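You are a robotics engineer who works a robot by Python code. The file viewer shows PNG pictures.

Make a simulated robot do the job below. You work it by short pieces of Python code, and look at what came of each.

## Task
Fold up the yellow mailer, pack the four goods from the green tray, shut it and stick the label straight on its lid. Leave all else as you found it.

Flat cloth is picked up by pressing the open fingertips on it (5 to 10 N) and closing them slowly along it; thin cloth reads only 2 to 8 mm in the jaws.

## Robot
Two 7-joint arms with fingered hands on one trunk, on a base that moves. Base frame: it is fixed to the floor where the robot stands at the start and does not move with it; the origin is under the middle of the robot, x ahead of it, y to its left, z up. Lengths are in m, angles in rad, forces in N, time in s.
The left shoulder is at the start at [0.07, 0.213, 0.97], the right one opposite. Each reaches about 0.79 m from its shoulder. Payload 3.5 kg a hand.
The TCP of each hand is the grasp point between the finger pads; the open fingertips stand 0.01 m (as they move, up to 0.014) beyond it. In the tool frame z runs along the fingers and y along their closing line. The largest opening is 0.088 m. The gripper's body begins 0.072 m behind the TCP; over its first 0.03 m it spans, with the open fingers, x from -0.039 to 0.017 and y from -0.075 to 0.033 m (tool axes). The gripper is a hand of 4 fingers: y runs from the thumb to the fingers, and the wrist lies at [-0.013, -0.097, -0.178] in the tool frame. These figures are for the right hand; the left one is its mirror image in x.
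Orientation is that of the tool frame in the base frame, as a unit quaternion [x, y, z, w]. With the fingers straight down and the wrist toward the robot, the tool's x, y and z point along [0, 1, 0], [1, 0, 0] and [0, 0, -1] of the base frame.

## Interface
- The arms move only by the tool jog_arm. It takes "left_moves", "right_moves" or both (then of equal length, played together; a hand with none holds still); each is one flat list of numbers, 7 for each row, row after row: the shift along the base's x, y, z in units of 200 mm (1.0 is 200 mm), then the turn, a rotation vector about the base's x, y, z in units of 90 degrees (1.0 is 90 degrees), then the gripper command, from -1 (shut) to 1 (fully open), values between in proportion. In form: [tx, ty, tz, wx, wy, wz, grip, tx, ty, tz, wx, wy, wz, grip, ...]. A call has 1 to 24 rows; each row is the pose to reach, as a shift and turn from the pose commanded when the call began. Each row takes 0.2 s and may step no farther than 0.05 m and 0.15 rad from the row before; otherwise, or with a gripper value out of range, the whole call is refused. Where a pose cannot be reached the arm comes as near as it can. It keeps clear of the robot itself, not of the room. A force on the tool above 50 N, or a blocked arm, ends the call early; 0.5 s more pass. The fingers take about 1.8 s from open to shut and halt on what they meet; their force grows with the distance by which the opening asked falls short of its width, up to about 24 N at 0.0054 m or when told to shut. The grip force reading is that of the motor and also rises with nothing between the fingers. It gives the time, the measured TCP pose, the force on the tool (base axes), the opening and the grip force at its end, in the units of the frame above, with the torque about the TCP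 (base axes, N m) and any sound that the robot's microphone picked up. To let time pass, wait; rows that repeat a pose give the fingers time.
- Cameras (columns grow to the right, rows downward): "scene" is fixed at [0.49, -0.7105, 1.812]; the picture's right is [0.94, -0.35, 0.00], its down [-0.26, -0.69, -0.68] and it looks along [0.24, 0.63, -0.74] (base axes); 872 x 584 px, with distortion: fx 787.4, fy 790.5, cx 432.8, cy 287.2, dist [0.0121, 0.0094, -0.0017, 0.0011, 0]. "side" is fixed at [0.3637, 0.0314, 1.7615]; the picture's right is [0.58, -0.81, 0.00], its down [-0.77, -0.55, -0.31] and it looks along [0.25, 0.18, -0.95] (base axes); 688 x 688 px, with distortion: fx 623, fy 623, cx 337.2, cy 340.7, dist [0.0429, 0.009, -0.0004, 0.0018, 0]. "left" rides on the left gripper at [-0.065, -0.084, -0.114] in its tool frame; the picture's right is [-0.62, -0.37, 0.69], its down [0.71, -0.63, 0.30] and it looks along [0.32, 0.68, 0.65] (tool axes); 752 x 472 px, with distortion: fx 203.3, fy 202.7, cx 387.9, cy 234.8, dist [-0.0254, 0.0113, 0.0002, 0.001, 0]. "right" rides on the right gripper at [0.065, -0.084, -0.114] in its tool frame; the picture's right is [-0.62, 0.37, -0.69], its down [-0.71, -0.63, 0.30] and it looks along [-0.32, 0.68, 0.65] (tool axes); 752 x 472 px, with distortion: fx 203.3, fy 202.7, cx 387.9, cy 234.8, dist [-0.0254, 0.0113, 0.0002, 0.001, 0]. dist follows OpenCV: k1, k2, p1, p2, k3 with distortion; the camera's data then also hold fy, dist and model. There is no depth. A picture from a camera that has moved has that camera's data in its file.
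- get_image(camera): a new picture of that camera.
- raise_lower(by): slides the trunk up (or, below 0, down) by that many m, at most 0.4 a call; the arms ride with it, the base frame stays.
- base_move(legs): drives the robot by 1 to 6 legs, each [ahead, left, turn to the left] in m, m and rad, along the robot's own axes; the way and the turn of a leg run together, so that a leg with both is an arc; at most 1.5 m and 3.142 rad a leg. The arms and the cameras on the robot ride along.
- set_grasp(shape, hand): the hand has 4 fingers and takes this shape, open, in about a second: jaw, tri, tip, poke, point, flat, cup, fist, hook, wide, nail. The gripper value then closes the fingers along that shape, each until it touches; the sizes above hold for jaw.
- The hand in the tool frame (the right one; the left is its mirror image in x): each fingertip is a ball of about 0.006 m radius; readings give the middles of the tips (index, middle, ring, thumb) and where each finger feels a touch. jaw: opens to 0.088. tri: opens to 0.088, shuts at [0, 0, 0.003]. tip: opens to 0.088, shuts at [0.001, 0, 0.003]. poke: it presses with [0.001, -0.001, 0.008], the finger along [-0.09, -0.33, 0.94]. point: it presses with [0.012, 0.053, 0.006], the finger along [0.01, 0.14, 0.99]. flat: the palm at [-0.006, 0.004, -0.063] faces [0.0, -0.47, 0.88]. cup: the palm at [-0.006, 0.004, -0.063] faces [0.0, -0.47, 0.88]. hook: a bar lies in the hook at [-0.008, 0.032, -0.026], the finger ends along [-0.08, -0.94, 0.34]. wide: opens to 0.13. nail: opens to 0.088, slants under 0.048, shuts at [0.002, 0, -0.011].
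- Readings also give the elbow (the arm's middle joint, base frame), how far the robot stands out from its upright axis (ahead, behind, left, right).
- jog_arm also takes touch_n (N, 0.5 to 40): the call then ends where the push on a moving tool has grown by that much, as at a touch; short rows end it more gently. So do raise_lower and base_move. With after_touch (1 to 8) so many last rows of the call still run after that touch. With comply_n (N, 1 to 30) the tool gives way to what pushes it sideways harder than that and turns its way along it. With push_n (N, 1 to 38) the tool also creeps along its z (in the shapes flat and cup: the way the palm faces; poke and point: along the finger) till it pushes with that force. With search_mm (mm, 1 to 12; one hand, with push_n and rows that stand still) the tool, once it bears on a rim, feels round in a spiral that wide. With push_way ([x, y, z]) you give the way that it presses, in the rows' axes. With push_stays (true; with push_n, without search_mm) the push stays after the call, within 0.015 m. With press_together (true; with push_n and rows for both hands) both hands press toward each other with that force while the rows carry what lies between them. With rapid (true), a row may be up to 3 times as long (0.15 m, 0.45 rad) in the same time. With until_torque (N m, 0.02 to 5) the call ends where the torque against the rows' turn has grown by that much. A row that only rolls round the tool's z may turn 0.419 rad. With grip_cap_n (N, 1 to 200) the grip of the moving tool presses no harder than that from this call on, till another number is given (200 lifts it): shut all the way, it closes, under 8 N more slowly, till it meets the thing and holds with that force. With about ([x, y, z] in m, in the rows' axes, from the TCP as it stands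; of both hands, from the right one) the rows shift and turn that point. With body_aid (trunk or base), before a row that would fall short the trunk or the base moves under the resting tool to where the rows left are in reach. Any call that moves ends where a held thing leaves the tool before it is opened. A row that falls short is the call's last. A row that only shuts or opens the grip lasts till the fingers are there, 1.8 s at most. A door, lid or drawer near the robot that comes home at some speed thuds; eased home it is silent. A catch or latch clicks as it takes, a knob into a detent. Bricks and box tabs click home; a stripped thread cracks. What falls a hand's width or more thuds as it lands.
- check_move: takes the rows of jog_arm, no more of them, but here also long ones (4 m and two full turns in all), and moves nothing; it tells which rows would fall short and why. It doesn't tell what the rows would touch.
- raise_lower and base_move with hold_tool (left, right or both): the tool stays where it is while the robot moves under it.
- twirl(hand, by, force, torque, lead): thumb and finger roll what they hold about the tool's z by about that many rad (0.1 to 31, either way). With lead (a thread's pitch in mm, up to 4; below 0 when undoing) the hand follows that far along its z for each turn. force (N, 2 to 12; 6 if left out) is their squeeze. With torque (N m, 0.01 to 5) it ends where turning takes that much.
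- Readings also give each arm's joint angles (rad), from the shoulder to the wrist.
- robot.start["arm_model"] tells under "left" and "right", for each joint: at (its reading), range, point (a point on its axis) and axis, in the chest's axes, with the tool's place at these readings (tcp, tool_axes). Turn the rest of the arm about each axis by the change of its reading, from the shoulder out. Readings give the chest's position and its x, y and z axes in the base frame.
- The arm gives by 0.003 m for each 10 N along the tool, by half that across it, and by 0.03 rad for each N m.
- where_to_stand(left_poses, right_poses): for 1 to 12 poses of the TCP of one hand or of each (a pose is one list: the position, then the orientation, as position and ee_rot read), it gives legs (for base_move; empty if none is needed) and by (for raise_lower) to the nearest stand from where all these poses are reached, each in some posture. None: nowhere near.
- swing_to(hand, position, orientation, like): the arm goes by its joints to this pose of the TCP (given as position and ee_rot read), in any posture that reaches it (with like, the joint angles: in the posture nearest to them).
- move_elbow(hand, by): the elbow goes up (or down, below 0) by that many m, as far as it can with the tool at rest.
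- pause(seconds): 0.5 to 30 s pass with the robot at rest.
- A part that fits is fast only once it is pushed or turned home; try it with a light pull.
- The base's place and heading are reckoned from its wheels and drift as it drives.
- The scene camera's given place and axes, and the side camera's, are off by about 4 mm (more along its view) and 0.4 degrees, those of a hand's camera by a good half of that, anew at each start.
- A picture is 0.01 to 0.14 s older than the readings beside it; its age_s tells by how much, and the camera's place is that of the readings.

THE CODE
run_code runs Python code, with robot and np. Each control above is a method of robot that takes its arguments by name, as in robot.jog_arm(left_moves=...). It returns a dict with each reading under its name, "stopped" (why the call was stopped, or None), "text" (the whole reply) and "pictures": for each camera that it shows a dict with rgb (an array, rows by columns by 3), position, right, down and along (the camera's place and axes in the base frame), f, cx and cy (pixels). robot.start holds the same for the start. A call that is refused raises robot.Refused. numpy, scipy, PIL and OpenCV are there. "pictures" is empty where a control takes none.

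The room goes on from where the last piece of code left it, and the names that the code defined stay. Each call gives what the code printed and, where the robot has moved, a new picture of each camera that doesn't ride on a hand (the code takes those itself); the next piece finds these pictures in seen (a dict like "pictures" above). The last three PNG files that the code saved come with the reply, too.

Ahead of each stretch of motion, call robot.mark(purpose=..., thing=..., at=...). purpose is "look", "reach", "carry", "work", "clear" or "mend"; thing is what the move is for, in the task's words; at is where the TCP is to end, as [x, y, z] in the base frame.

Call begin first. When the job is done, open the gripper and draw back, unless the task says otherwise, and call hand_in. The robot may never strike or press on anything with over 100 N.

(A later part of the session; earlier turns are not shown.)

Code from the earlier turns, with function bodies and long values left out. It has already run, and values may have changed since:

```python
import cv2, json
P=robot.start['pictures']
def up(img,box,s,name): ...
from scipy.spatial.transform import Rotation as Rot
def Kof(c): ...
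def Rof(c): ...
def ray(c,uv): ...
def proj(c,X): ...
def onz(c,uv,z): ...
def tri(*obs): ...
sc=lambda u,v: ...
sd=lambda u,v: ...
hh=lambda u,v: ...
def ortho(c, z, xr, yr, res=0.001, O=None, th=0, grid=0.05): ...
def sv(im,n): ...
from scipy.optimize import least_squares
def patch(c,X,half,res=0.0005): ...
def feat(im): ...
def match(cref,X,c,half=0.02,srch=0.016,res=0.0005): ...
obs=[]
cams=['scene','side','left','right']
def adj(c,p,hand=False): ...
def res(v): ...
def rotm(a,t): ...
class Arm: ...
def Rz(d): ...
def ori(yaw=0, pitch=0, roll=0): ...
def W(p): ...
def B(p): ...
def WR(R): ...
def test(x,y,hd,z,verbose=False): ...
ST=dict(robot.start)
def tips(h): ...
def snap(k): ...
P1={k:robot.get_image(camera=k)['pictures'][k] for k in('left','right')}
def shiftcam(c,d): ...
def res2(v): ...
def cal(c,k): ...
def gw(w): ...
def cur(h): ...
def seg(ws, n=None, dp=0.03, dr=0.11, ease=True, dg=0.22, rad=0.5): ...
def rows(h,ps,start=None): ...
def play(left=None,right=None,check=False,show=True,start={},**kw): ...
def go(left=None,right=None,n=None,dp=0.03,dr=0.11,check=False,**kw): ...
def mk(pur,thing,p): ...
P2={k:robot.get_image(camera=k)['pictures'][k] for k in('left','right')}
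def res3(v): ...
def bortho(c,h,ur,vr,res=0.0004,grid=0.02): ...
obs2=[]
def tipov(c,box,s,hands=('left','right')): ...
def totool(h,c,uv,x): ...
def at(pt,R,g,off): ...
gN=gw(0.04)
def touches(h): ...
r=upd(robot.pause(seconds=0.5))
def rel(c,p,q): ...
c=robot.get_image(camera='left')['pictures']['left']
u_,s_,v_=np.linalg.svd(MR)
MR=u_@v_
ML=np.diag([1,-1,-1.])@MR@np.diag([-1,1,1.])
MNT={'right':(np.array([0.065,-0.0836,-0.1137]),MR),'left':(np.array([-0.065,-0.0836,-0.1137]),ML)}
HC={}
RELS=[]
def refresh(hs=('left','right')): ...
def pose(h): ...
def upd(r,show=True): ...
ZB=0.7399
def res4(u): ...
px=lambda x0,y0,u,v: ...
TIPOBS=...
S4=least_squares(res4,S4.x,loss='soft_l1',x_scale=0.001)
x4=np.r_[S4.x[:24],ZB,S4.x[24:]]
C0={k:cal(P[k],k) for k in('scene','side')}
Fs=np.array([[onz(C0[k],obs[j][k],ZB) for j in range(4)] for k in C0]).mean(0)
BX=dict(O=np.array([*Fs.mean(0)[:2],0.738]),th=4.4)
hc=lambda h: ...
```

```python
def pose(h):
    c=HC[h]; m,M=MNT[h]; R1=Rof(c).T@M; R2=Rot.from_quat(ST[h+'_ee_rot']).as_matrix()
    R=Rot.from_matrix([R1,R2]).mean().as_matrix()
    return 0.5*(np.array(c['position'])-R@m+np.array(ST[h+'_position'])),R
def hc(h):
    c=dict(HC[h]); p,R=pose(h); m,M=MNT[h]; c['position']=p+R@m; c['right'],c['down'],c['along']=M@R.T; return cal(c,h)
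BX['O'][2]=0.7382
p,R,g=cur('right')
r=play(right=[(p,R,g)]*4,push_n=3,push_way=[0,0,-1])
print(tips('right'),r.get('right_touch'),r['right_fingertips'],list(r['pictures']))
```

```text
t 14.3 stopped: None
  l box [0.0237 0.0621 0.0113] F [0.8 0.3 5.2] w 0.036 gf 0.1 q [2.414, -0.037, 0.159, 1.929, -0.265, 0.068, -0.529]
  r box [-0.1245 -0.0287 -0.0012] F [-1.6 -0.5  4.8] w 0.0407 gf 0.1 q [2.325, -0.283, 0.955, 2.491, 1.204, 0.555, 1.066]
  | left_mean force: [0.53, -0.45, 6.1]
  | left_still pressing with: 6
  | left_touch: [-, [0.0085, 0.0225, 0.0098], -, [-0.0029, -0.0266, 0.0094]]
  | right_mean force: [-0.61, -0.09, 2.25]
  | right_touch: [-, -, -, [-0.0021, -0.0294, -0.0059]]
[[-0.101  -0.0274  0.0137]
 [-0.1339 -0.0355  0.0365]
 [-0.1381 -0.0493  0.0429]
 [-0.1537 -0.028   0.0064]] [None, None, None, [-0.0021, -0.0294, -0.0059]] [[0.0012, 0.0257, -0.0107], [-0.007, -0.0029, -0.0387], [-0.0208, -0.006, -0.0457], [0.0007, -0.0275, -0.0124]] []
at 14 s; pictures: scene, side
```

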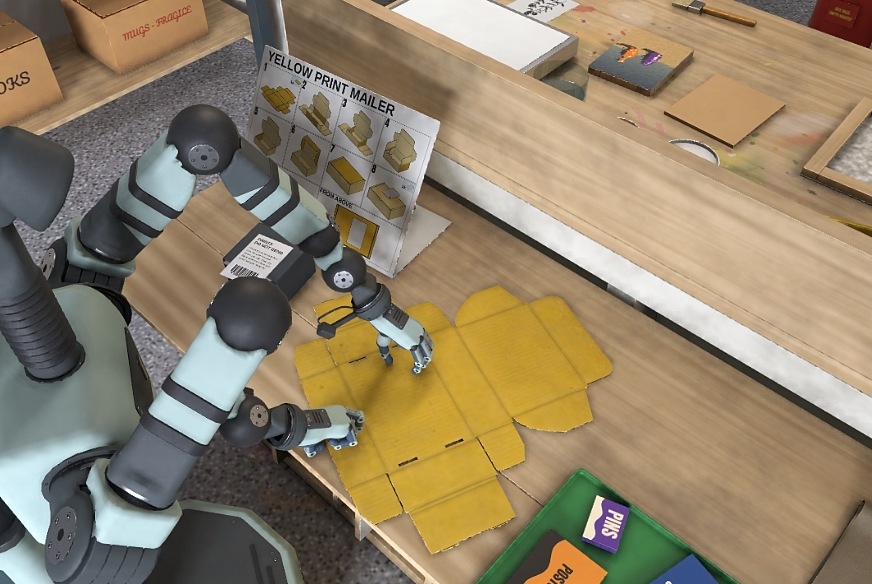

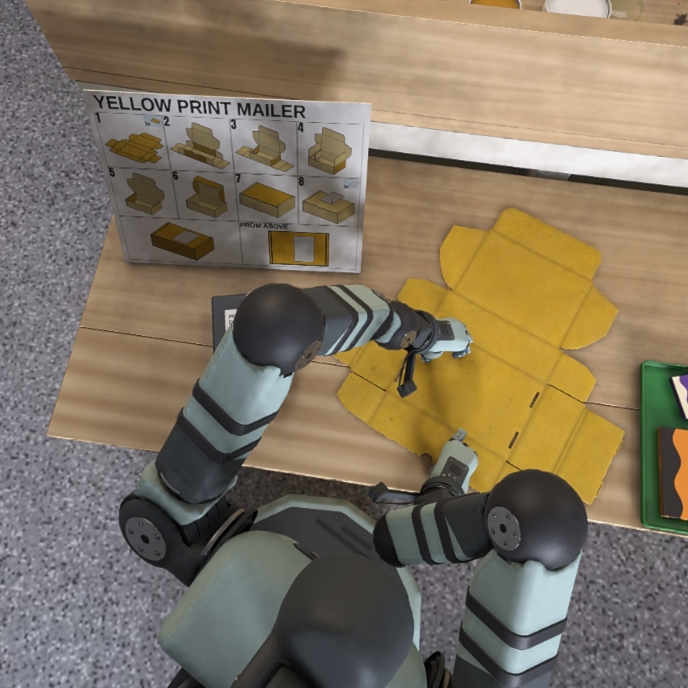

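```python
print([proj(hc('left'),W(t))[0] for t in tips('right')])
up(HC['left']['rgb'],(540,0,752,130),7,'a.png')
up(P['right']['rgb'],(315,295,385,360),14,'b.png')
up(P['left']['rgb'],(390,295,460,360),14,'c.png')
```

```text
[array([642.711 ,  82.6375]), array([1117.9214, -270.4789]), array([1451.3697, -632.0461]), array([1380.004, -199.476])]
at 14 s; pictures: a.png, b.png, c.png
```

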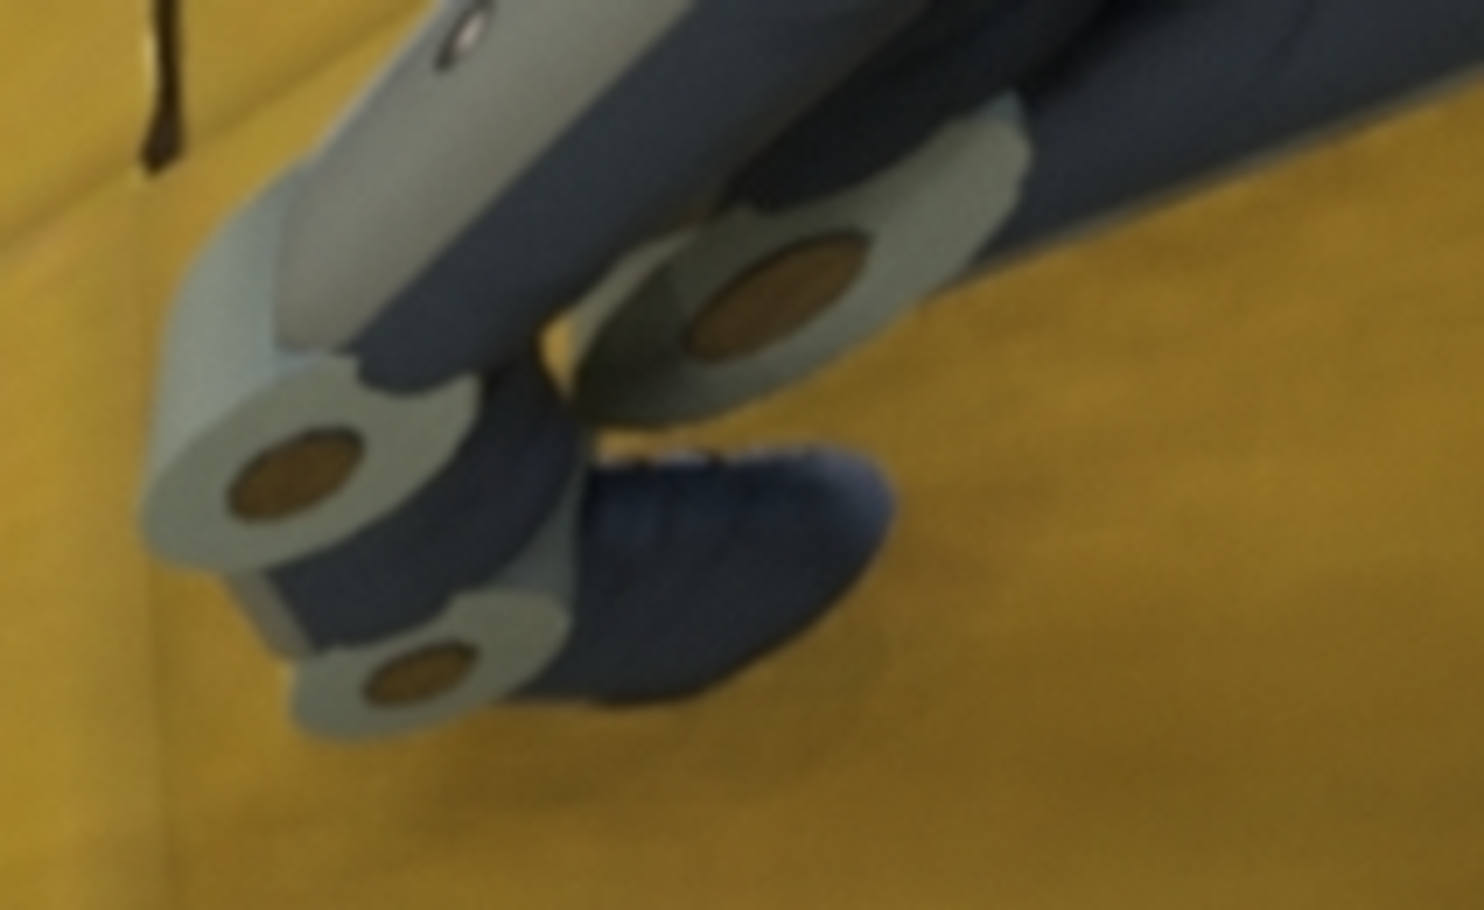

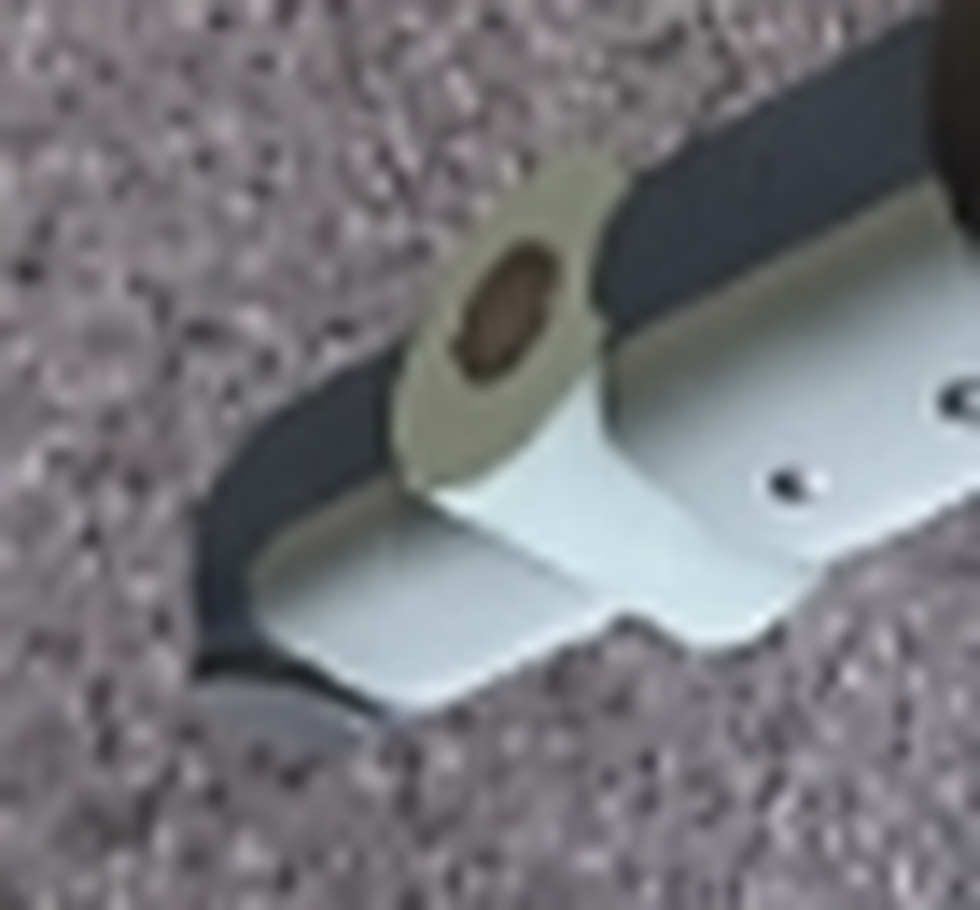

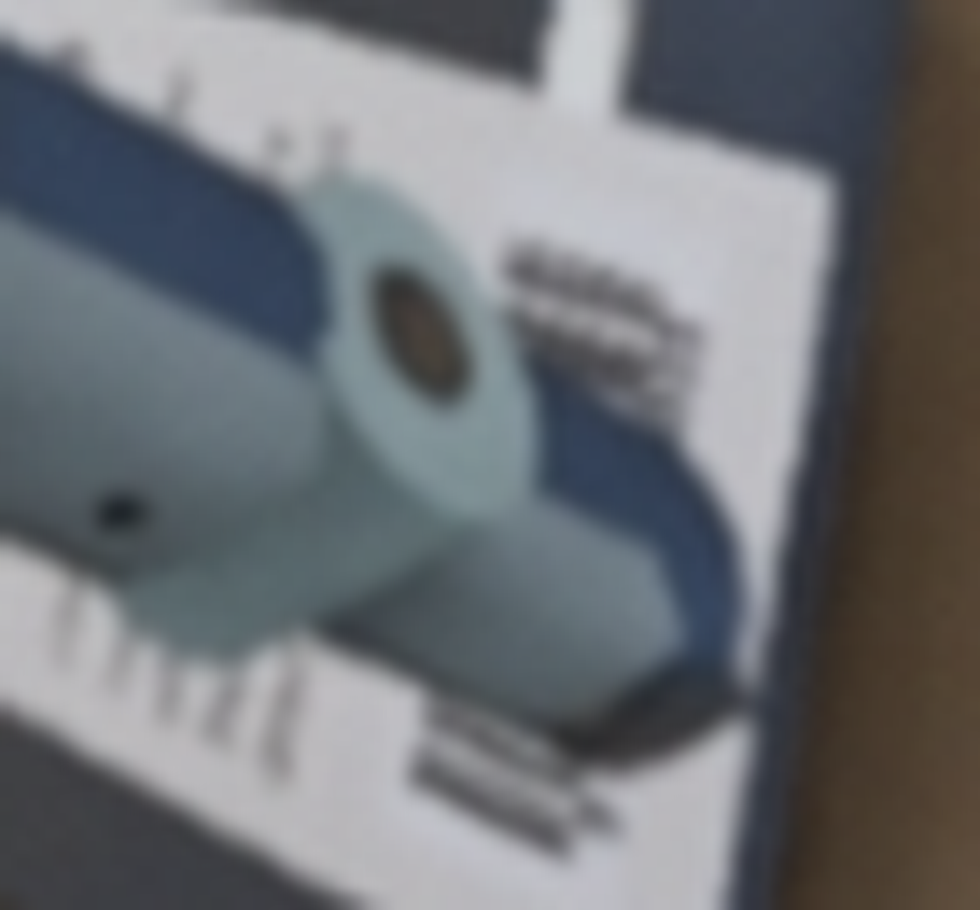

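```python
mk('work','mailer front wall',(-0.115,-0.029,0))
p,R,g=cur('right')
r=play(right=[(p+[0.002*i,0,0],R,g) for i in (1,2,3,4,4.5,4.5,4.5)],push_n=3,push_way=[0,0,-1])
print(tips('right'),r.get('right_touch'),r['right_fingertips'],r['right_torque'])
sv(tipov(hc('right'),(300,200,440,350),7),'a.png')
sv(np.hstack([bortho(hc(k),0.0017,(-0.17,0.17),(-0.2,0.2),0.0005) for k in('left','right')]),'b.png')
```

```text
t 16.2 stopped: None
  l box [0.0237 0.0621 0.0122] F [1.  0.  6.6] w 0.0365 gf 0.0 q [2.412, -0.035, 0.157, 1.929, -0.267, 0.07, -0.531]
  r box [-0.1163 -0.0283 -0.0007] F [-2.9  0.4  1.8] w 0.0407 gf 0.2 q [2.316, -0.25, 0.942, 2.464, 1.182, 0.559, 1.002]
  | left_mean force: [0.3, 0.14, 5.8]
  | left_still pressing with: 6
  | left_touch: [[-0.0078, 0.0255, 0.0107], -, -, [-0.0033, -0.0271, 0.0098]]
  | right_mean force: [-3.19, 0.12, 2.8]
  | right_touch: [-, -, -, [-0.0005, -0.0249, -0.0061]]
[[-0.0928 -0.0271  0.0142]
 [-0.1257 -0.0354  0.0369]
 [-0.13   -0.0492  0.0433]
 [-0.1455 -0.0269  0.0046]] [None, None, None, [-0.0005, -0.0249, -0.0061]] [[0.0012, 0.0257, -0.0107], [-0.007, -0.0029, -0.0387], [-0.0208, -0.006, -0.0457], [0.0015, -0.0278, -0.0102]] [0.01, 0.05, 0.0]
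at 17 s; pictures: scene, side, a.png, b.png
```

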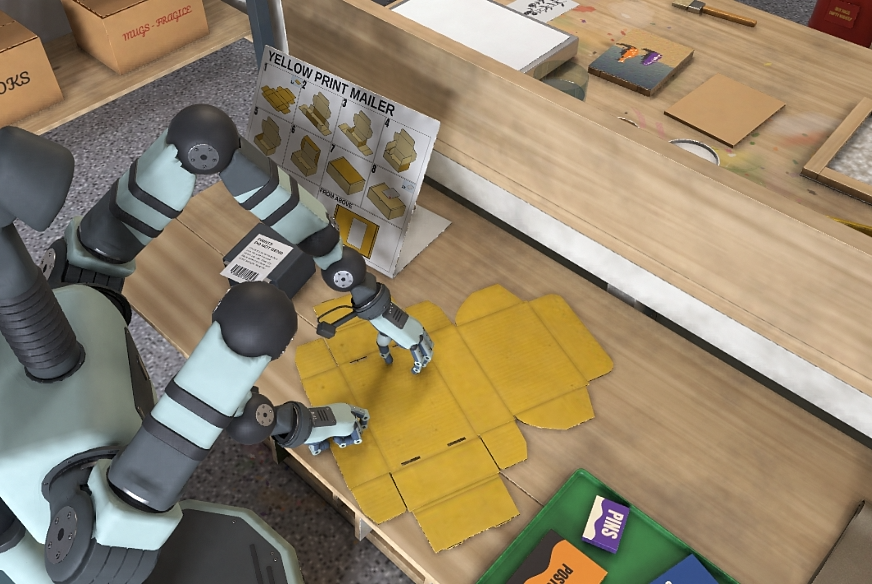

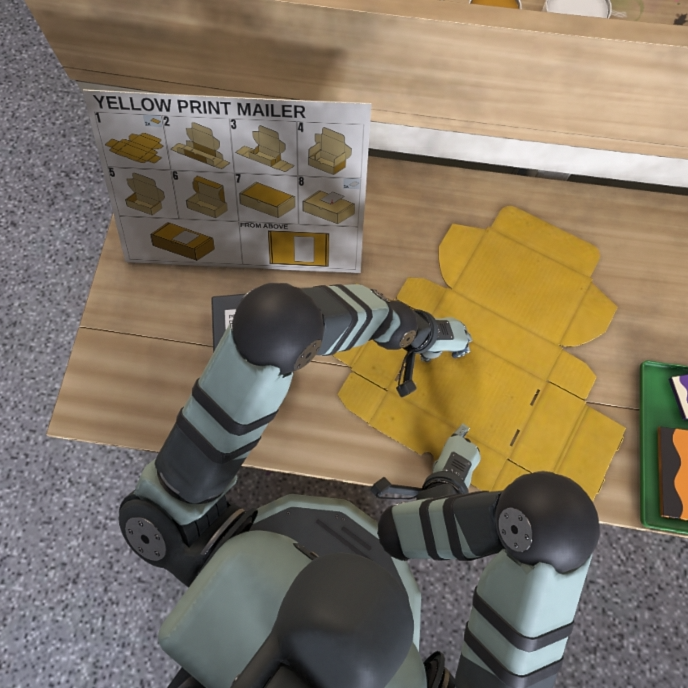

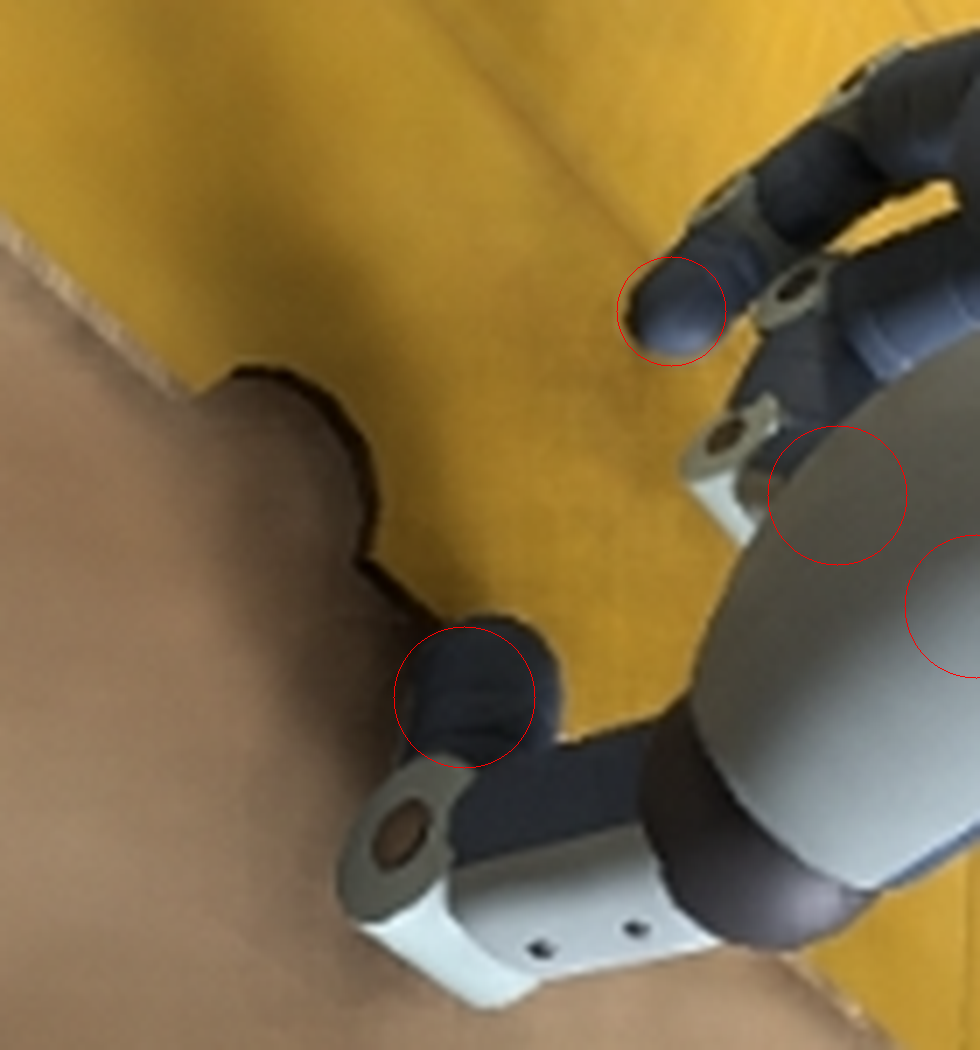

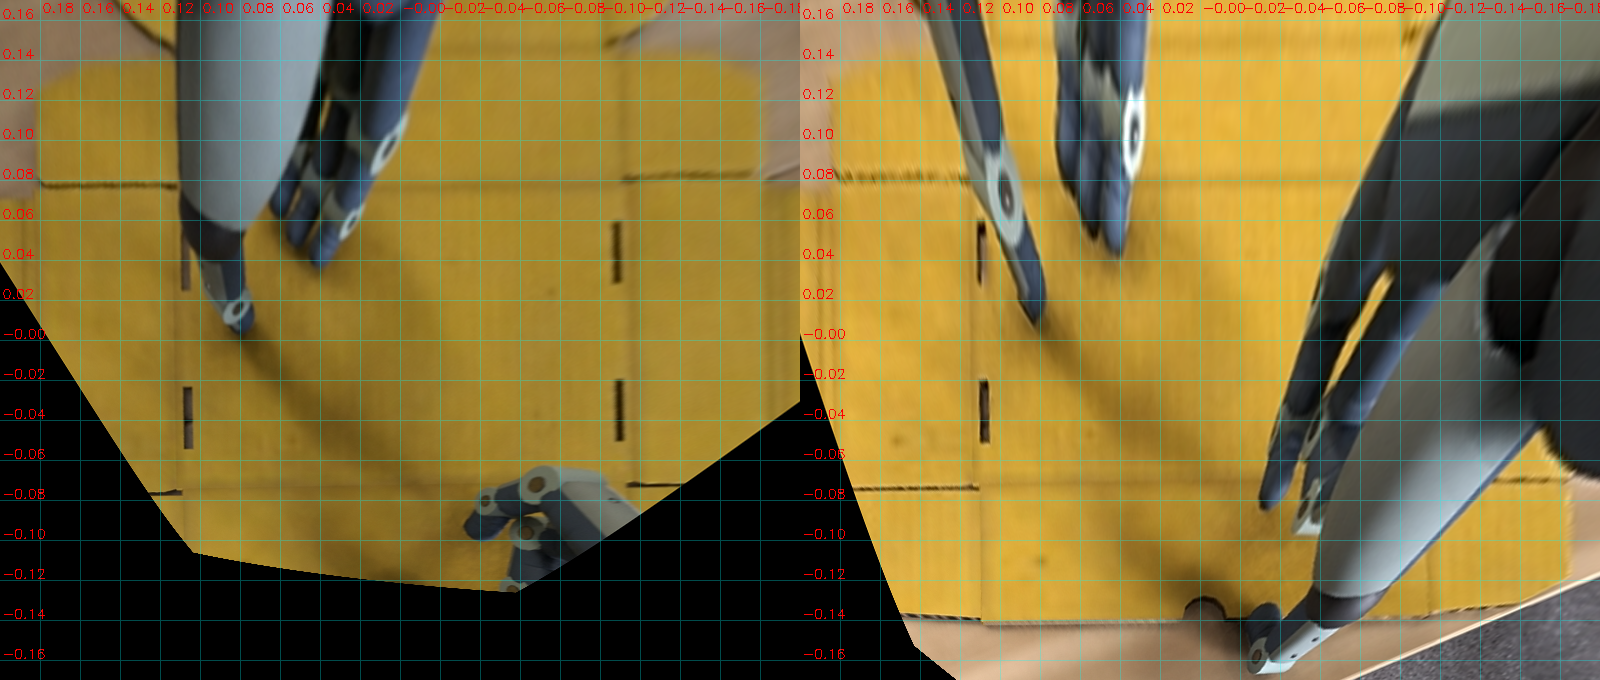

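```python
p,R,g=cur('right')
arc=lambda a,r=0.0675:np.array([r*(1-np.cos(np.radians(a))),0,r*np.sin(np.radians(a))])
r=play(right=[(p+arc(a)+[min(a,4)*0.0002,0,0],R,g) for a in (1.5,3,5,8,11,14,14,14)])
print(tips('right'),r.get('right_touch'),r['right_fingertips'],r['right_torque'])
sv(tipov(hc('right'),(200,100,440,350),4),'a.png')
up(HC['left']['rgb'],(376,0,752,472),3,'b.png')
```

```text
t 19.2 stopped: None
  l box [0.0238 0.0623 0.0121] F [0.7 0.1 5.8] w 0.036 gf 0.1 q [2.416, -0.037, 0.157, 1.93, -0.265, 0.068, -0.529]
  r box [-0.1127 -0.0292  0.0161] F [-1.3 -0.6  0.5] w 0.0405 gf 0.0 q [2.365, -0.194, 0.976, 2.475, 1.166, 0.515, 0.948]
  | left_mean force: [0.9, 0.53, 5.61]
  | left_still pressing with: 6
  | left_touch: [[-0.0081, 0.025, 0.0098], -, -, [-0.003, -0.0268, 0.0099]]
  | right_mean force: [0.07, -0.13, 0.09]
[[-0.0892 -0.028   0.031 ]
 [-0.1222 -0.0361  0.0537]
 [-0.1265 -0.0499  0.0601]
 [-0.1408 -0.0288  0.0224]] None [[0.0012, 0.0257, -0.0107], [-0.007, -0.0029, -0.0387], [-0.0208, -0.006, -0.0457], [0.0003, -0.0266, -0.011]] [-0.01, 0.01, 0.02]
at 19 s; pictures: scene, side, a.png, b.png
```

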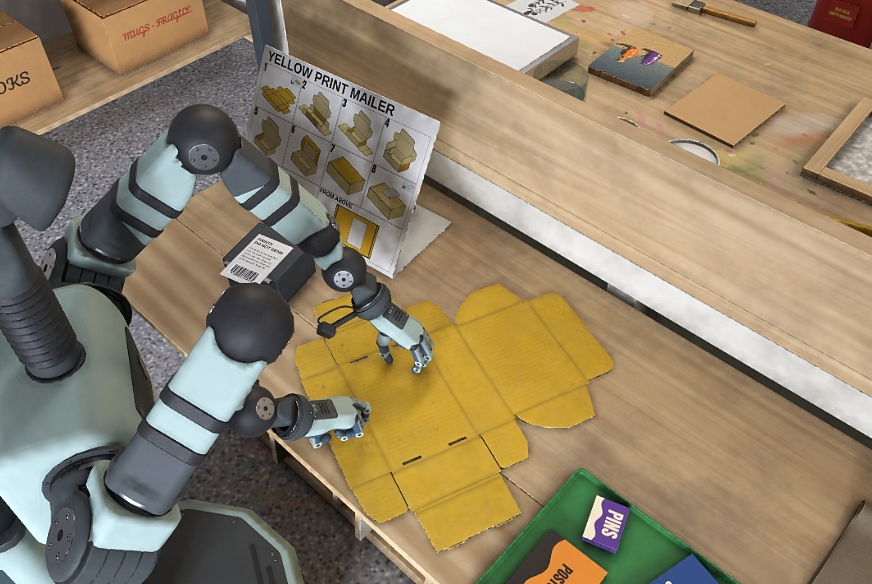

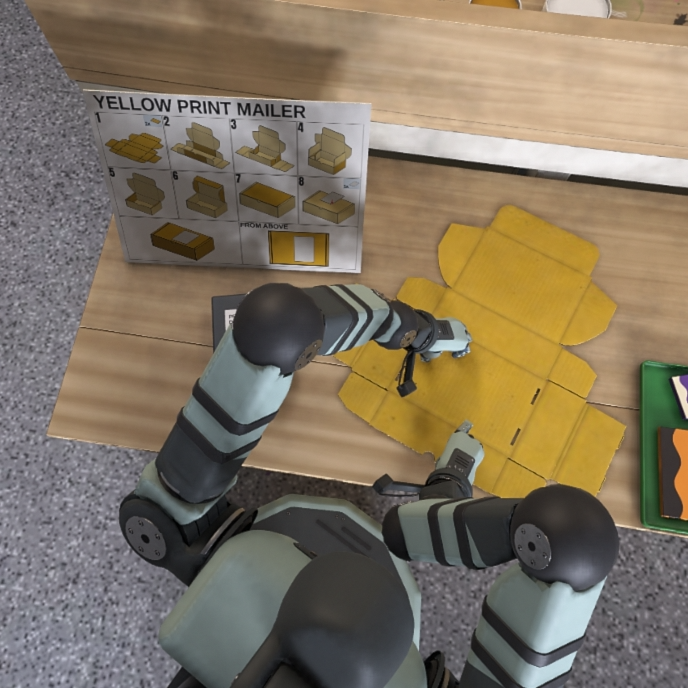

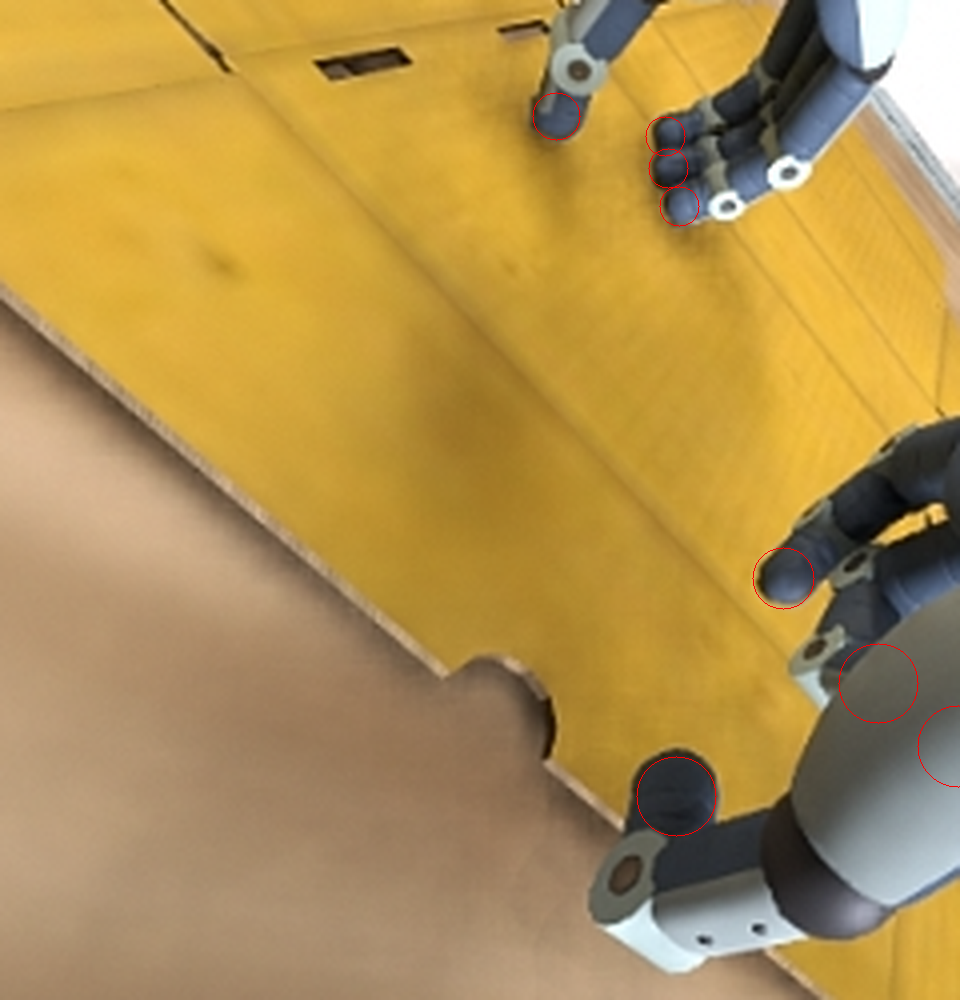

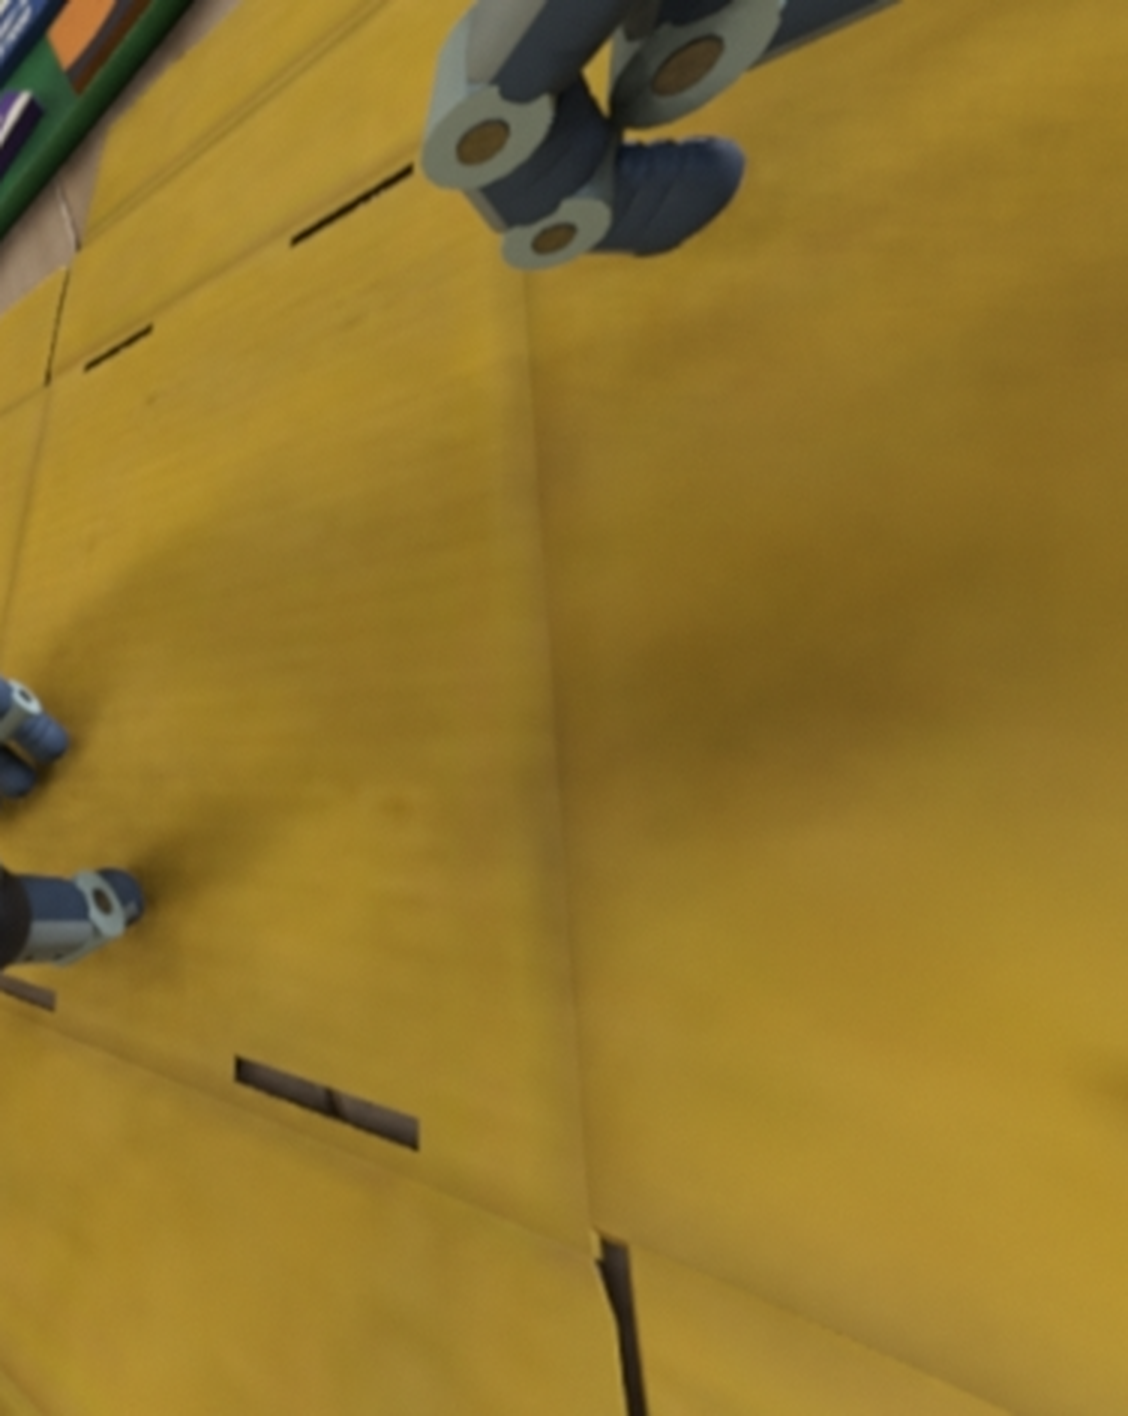

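```python
def mir(pl): return [(u,-v) for u,v in pl]
PAN={'base':(None,None,None,[(-.074,-.112),(-.074,.112),(.074,.112),(.074,-.112)]),
'F':('base',(-.074,0),(0,1),[(-.074,.110),(-.142,.110),(-.142,.0105),(-.134,.007),(-.131,0),(-.134,-.007),(-.142,-.0105),(-.142,-.110),(-.074,-.110)]),
'B':('base',(.074,0),(0,-1),[(.074,.110),(.1425,.110),(.1425,-.110),(.074,-.110)]),
'lid':('B',(.1425,0),(0,-1),[(.1425,.102),(.2865,.102),(.2865,-.102),(.1425,-.102)]),
'tuck':('lid',(.2865,0),(0,-1),[(.2865,.0975),(.333,.0975),(.345,.092),(.350,.08),(.350,-.08),(.345,-.092),(.333,-.0975),(.2865,-.0975)])}
for s,sg in(('L',1),('R',-1)):
    f=lambda pl:[(u,sg*v) for u,v in pl]
    PAN['eF'+s]=('F',(0,sg*.110),(sg,0),f([(-.0775,.110),(-.0775,.180),(-.125,.180),(-.138,.156),(-.1405,.110)]))
    PAN['eB'+s]=('B',(0,sg*.110),(sg,0),f([(.0775,.110),(.0775,.180),(.125,.180),(.138,.156),(.1405,.110)]))
    PAN['o'+s]=('base',(0,sg*.112),(sg,0),f([(-.075,.112),(-.075,.1815),(.075,.1815),(.075,.112)]))
    PAN['t'+s]=('o'+s,(0,sg*.1815),(sg,0),f([(-.072,.1815),(-.072,.1872),(.072,.1872),(.072,.1815)]))
    PAN['i'+s]=('t'+s,(0,sg*.1872),(sg,0),f([(-.072,.1872),(-.0685,.254),(.0685,.254),(.072,.1872)]))
    PAN['d'+s]=('lid',(0,sg*.102),(sg,0),f([(.1455,.102),(.148,.115),(.157,.130),(.18,.147),(.206,.161),(.26,.161),(.28,.102)]))
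ANG={k:0. for k in PAN}; H0=0.0009
def ptf(k,A):
    par,p,a,_=PAN[k]
    if par is None: return np.eye(3),np.array([0,0,H0])
    R,t=ptf(par,A); Ri=rotm([a[0],a[1],0],np.radians(A[k])); p=np.array([p[0],p[1],0.])
    return R@Ri,t+R@(p-Ri@p)
def pp(k,u,v,n=0,A=None):
    R,t=ptf(k,{**ANG,**(A or {})}); return R@np.array([u,v,n])+t
def draw(c,box=None,s=2,A=None,tip=True,only=None):
    h,w=c['rgb'].shape[:2]; box=box or (0,0,w,h)
    im=tipov(c,box,s,('left','right') if tip else ())
    for k,(par,_,_,pl) in PAN.items():
        if only and k not in only: continue
        X=np.array([W(pp(k,u,v,0,A)) for u,v in pl+pl[:1]])
        X=np.vstack([np.linspace(a,b,12) for a,b in zip(X,X[1:])])
        Y=(X-c['position'])@Rof(c).T; ok=(Y[:,2]>0.01)&(np.hypot(Y[:,0],Y[:,1])<2.3*Y[:,2])
        uv=(proj(c,X)-box[:2]+.5)*s
        for i in range(len(uv)-1):
            if ok[i] and ok[i+1]: cv2.line(im,tuple(int(x*16) for x in uv[i]),tuple(int(x*16) for x in uv[i+1]),(0,60,255) if par else (255,0,255),1,cv2.LINE_AA,4)
    return im
REF={k:(C0[k],dict(O=BX['O'].copy(),th=BX['th'])) for k in C0}
def locate(c,k,pts,srch=0.012,half=0.016,verbose=True,minm=0.8):
    # blank points still lying flat -> rigid shift of the box frame
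    c0,b0=REF[k]; A=[];Bq=[]
    for (u,v) in pts:
        res=0.0005
        t=feat(ortho(c0,ZB,(u-half,u+half),(v-half,v+half),res,b0['O'],np.radians(b0['th']),0)); hs=half+srch
        s=feat(ortho(c,ZB,(u-hs,u+hs),(v-hs,v+hs),res,BX['O'],np.radians(BX['th']),0))
        r=cv2.matchTemplate(s,t,cv2.TM_CCOEFF_NORMED); _,m,_,l=cv2.minMaxLoc(r); d=np.array([-(l[1]*res-srch),-(l[0]*res-srch)])
        if verbose: print((u,v),round(m,2),d*1000,end='; ')
        if m>minm: A.append((u,v));Bq.append(np.array([u,v])+d)
    return np.array(A),np.array(Bq)
def rigid(A,Bq):
    a=A-A.mean(0);b=Bq-Bq.mean(0); t=np.arctan2((a[:,0]*b[:,1]-a[:,1]*b[:,0]).sum(),(a*b).sum()); Rm=rotm([0,0,1],t)[:2,:2]
    return Bq.mean(0)-Rm@A.mean(0),np.degrees(t)
def shiftbox(d,t):
    BX['O']=W([d[0],d[1],0]); BX['th']+=t; print('box now',BX)
def fixed(): return {k:snap(k) for k in('scene','side')}
SL=[(-.04,.107),(.04,.107),(-.04,-.107),(.04,-.107)]
def relocate(pts,CS=None,**kw):
    CS=CS or fixed(); r=[locate(CS[k],k,pts,**kw) for k in CS]; r=[x for x in r if len(x[0])]
    A=np.vstack([x[0] for x in r]);Bq=np.vstack([x[1] for x in r]); d,t=rigid(A,Bq); print('\nshift',d*1000,t,len(A)); shiftbox(d,t); return CS
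CS=relocate(SL+[(.26,.161),(.26,-.161),(.345,.09),(.345,-.09),(.068,-.254),(.125,.18),(.125,-.18)])
def fitang(k,uvp,c,px,rng=(-20,200),A=None):
    a=np.arange(*rng,0.25); e=[np.linalg.norm(proj(c,W(pp(k,*uvp,A={**(A or {}),k:x})))[0]-px) for x in a]; i=int(np.argmin(e)); return a[i],round(e[i],1)
print(fitang('F',(-.142,.0105,.0008),hc('right'),(200+449/4-.5,100+671/4-.5)),fitang('F',(-.142,-.0105,.0008),hc('right'),(200+552/4-.5,100+757/4-.5)))
sv(draw(hc('right'),(0,0,500,400),3),'a.png'); sv(draw(CS['scene'],(280,270,640,570),4),'b.png')
```

```text
(-0.04, 0.107) 0.88 [ 0.5 -0. ]; (0.04, 0.107) 0.1 [-12.5   1. ]; (-0.04, -0.107) 0.88 [ 6.  -0.5]; (0.04, -0.107) 0.87 [6. 1.]; (0.26, 0.161) 0.99 [1.5 5. ]; (0.26, -0.161) 0.92 [6.5 4.5]; (0.345, 0.09) 0.99 [2.5 6. ]; (0.345, -0.09) 0.99 [6.  6.5]; (0.068, -0.254) 0.95 [9.  1.5]; (0.125, 0.18) 1.0 [1.  2.5]; (0.125, -0.18) 0.97 [7.5 2.5]; (-0.04, 0.107) 0.26 [-0.5 -0. ]; (0.04, 0.107) 0.49 [ 5.5 -9.5]; (-0.04, -0.107) 0.93 [ 6.  -0.5]; (0.04, -0.107) 0.92 [6.5 1. ]; (0.26, 0.161) 0.99 [1.5 5. ]; (0.26, -0.161) 0.99 [6.5 5. ]; (0.345, 0.09) 0.99 [2.5 7. ]; (0.345, -0.09) 1.0 [5.5 6.5]; (0.068, -0.254) 0.97 [9.  1.5]; (0.125, 0.18) 0.99 [1. 2.]; (0.125, -0.18) 0.99 [7.5 3. ]; 
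shift [4.1053 0.2538] 1.0361962011147199 19
box now {'O': array([0.7096, 0.0016, 0.7382]), 'th': np.float64(5.43619620111472)}
(np.float64(1.0), np.float64(0.1)) (np.float64(2.5), np.float64(2.4))
at 19 s; pictures: a.png, b.png
```

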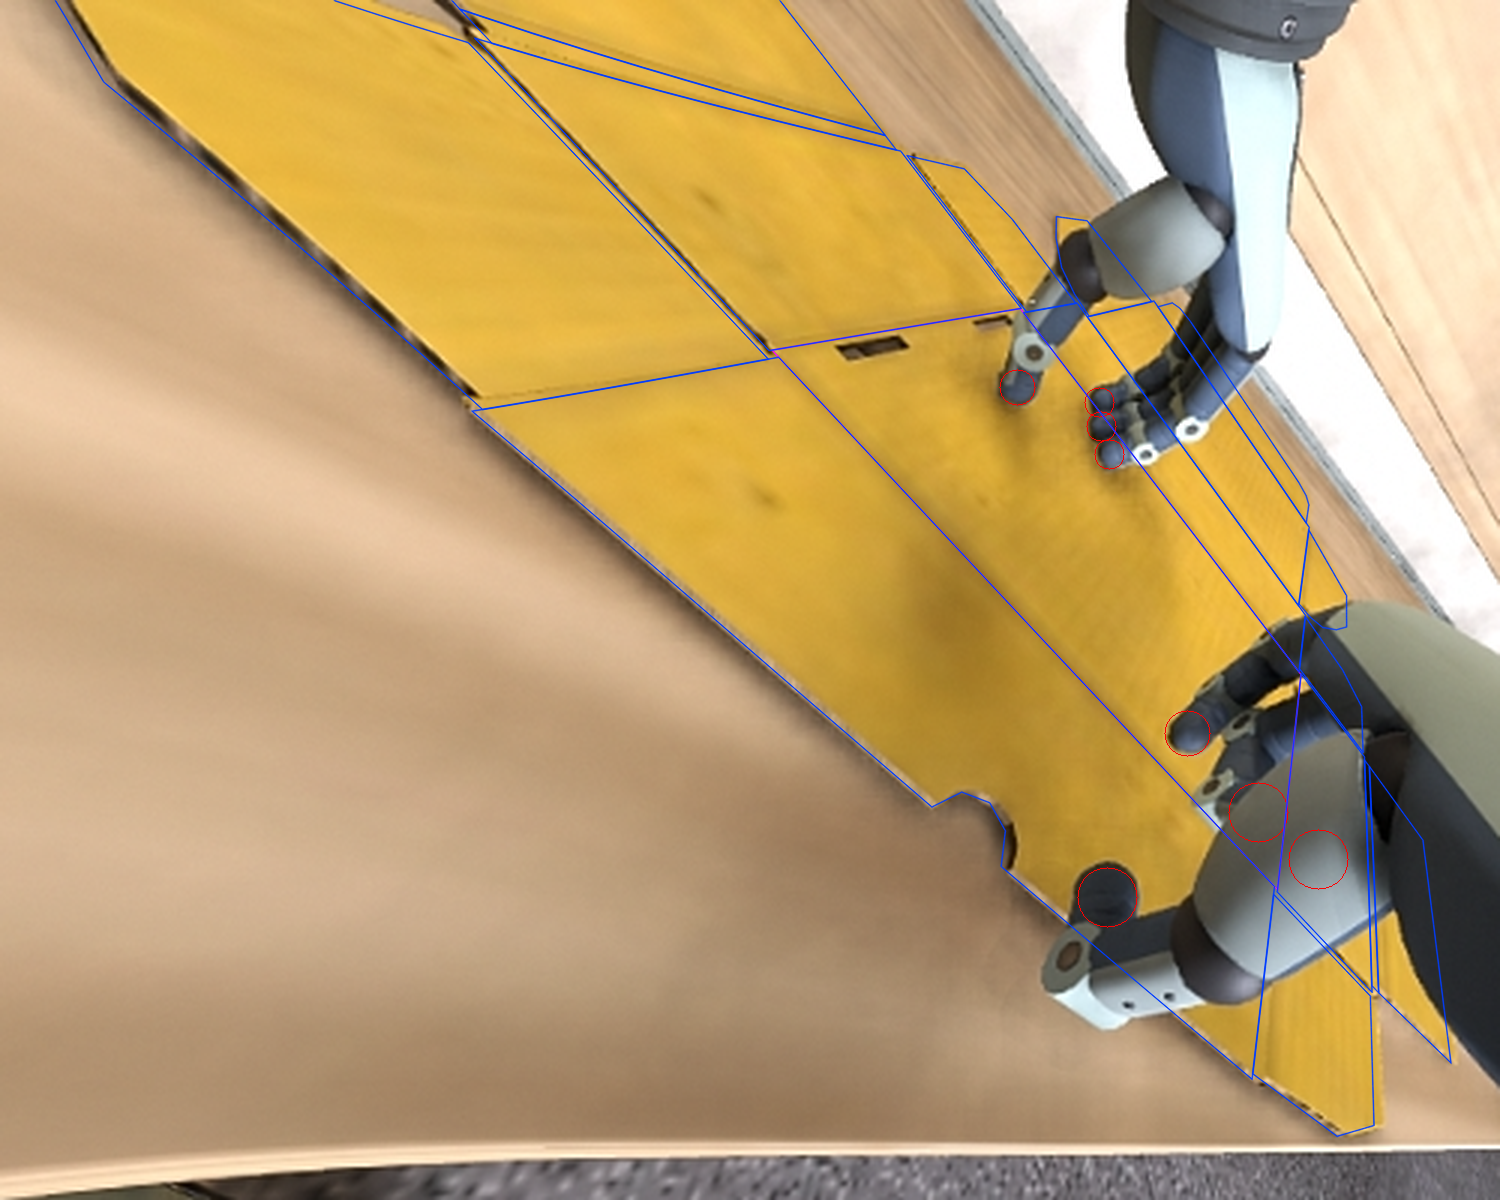

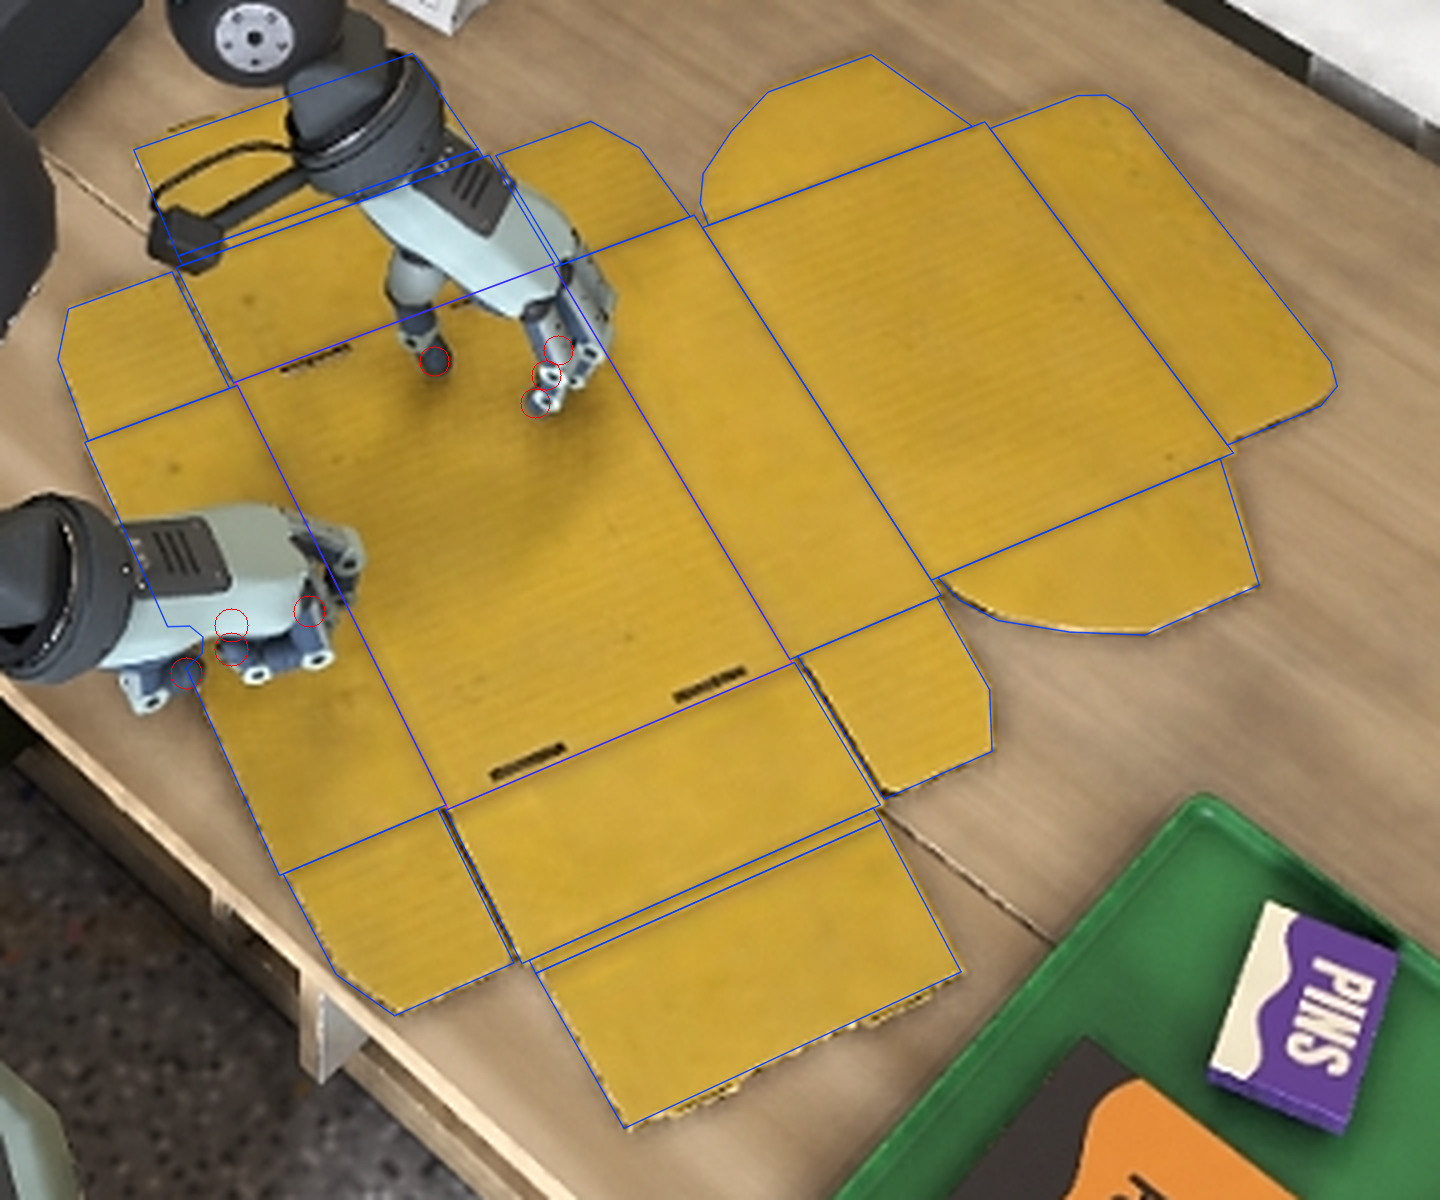

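```python
mk('mend','mailer front wall',(-0.125,-0.03,0))
p,R,g=cur('left'); play(left=[(p,R,g)]*2,push_n=14,push_stays=True,show=False)
TT=np.array([0.0005,-0.027,-0.0115])
w=at((-0.153,-0.03,0.010),ori(0,3),gN,TT)
go(right=[w],n=4,show=False)
p,R,g=cur('right')
r=play(right=[(p,R,g)]*6,push_n=3,push_way=[0,0,-1])
print(tips('right'),r.get('right_touch'),r['right_fingertips'],r['right_torque'])
```

```text
t 22.8 stopped: None
  l box [0.0215 0.0611 0.0118] F [-0.1  1.7 12.2] w 0.0366 gf 0.0 q [2.409, -0.035, 0.157, 1.925, -0.269, 0.072, -0.532]
  r box [-0.1256 -0.0295 -0.0033] F [ 0.6 -0.8  4.2] w 0.0406 gf 0.0 q [2.297, -0.093, 0.949, 2.44, 1.072, 0.494, 0.759]
  | left_mean force: [-0.41, 1.47, 13.61]
  | left_still pressing with: 14
  | left_touch: [[-0.0085, 0.025, 0.0099], [0.0073, 0.0218, 0.0103], -, [-0.0033, -0.0277, 0.0088]]
  | right_mean force: [-0.03, -0.56, 1.98]
  | right_touch: [[0.0039, 0.0231, -0.005], -, -, -]
[[-0.1006 -0.0284  0.0089]
 [-0.1308 -0.0366  0.0351]
 [-0.1343 -0.0504  0.0419]
 [-0.1521 -0.0297  0.0061]] [[0.0039, 0.0231, -0.005], None, None, None] [[0.0012, 0.0257, -0.0107], [-0.007, -0.0029, -0.0387], [-0.0208, -0.006, -0.0457], [-0.0002, -0.0259, -0.011]] [0.03, -0.09, 0.0]
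at 23 s; pictures: scene, side
```

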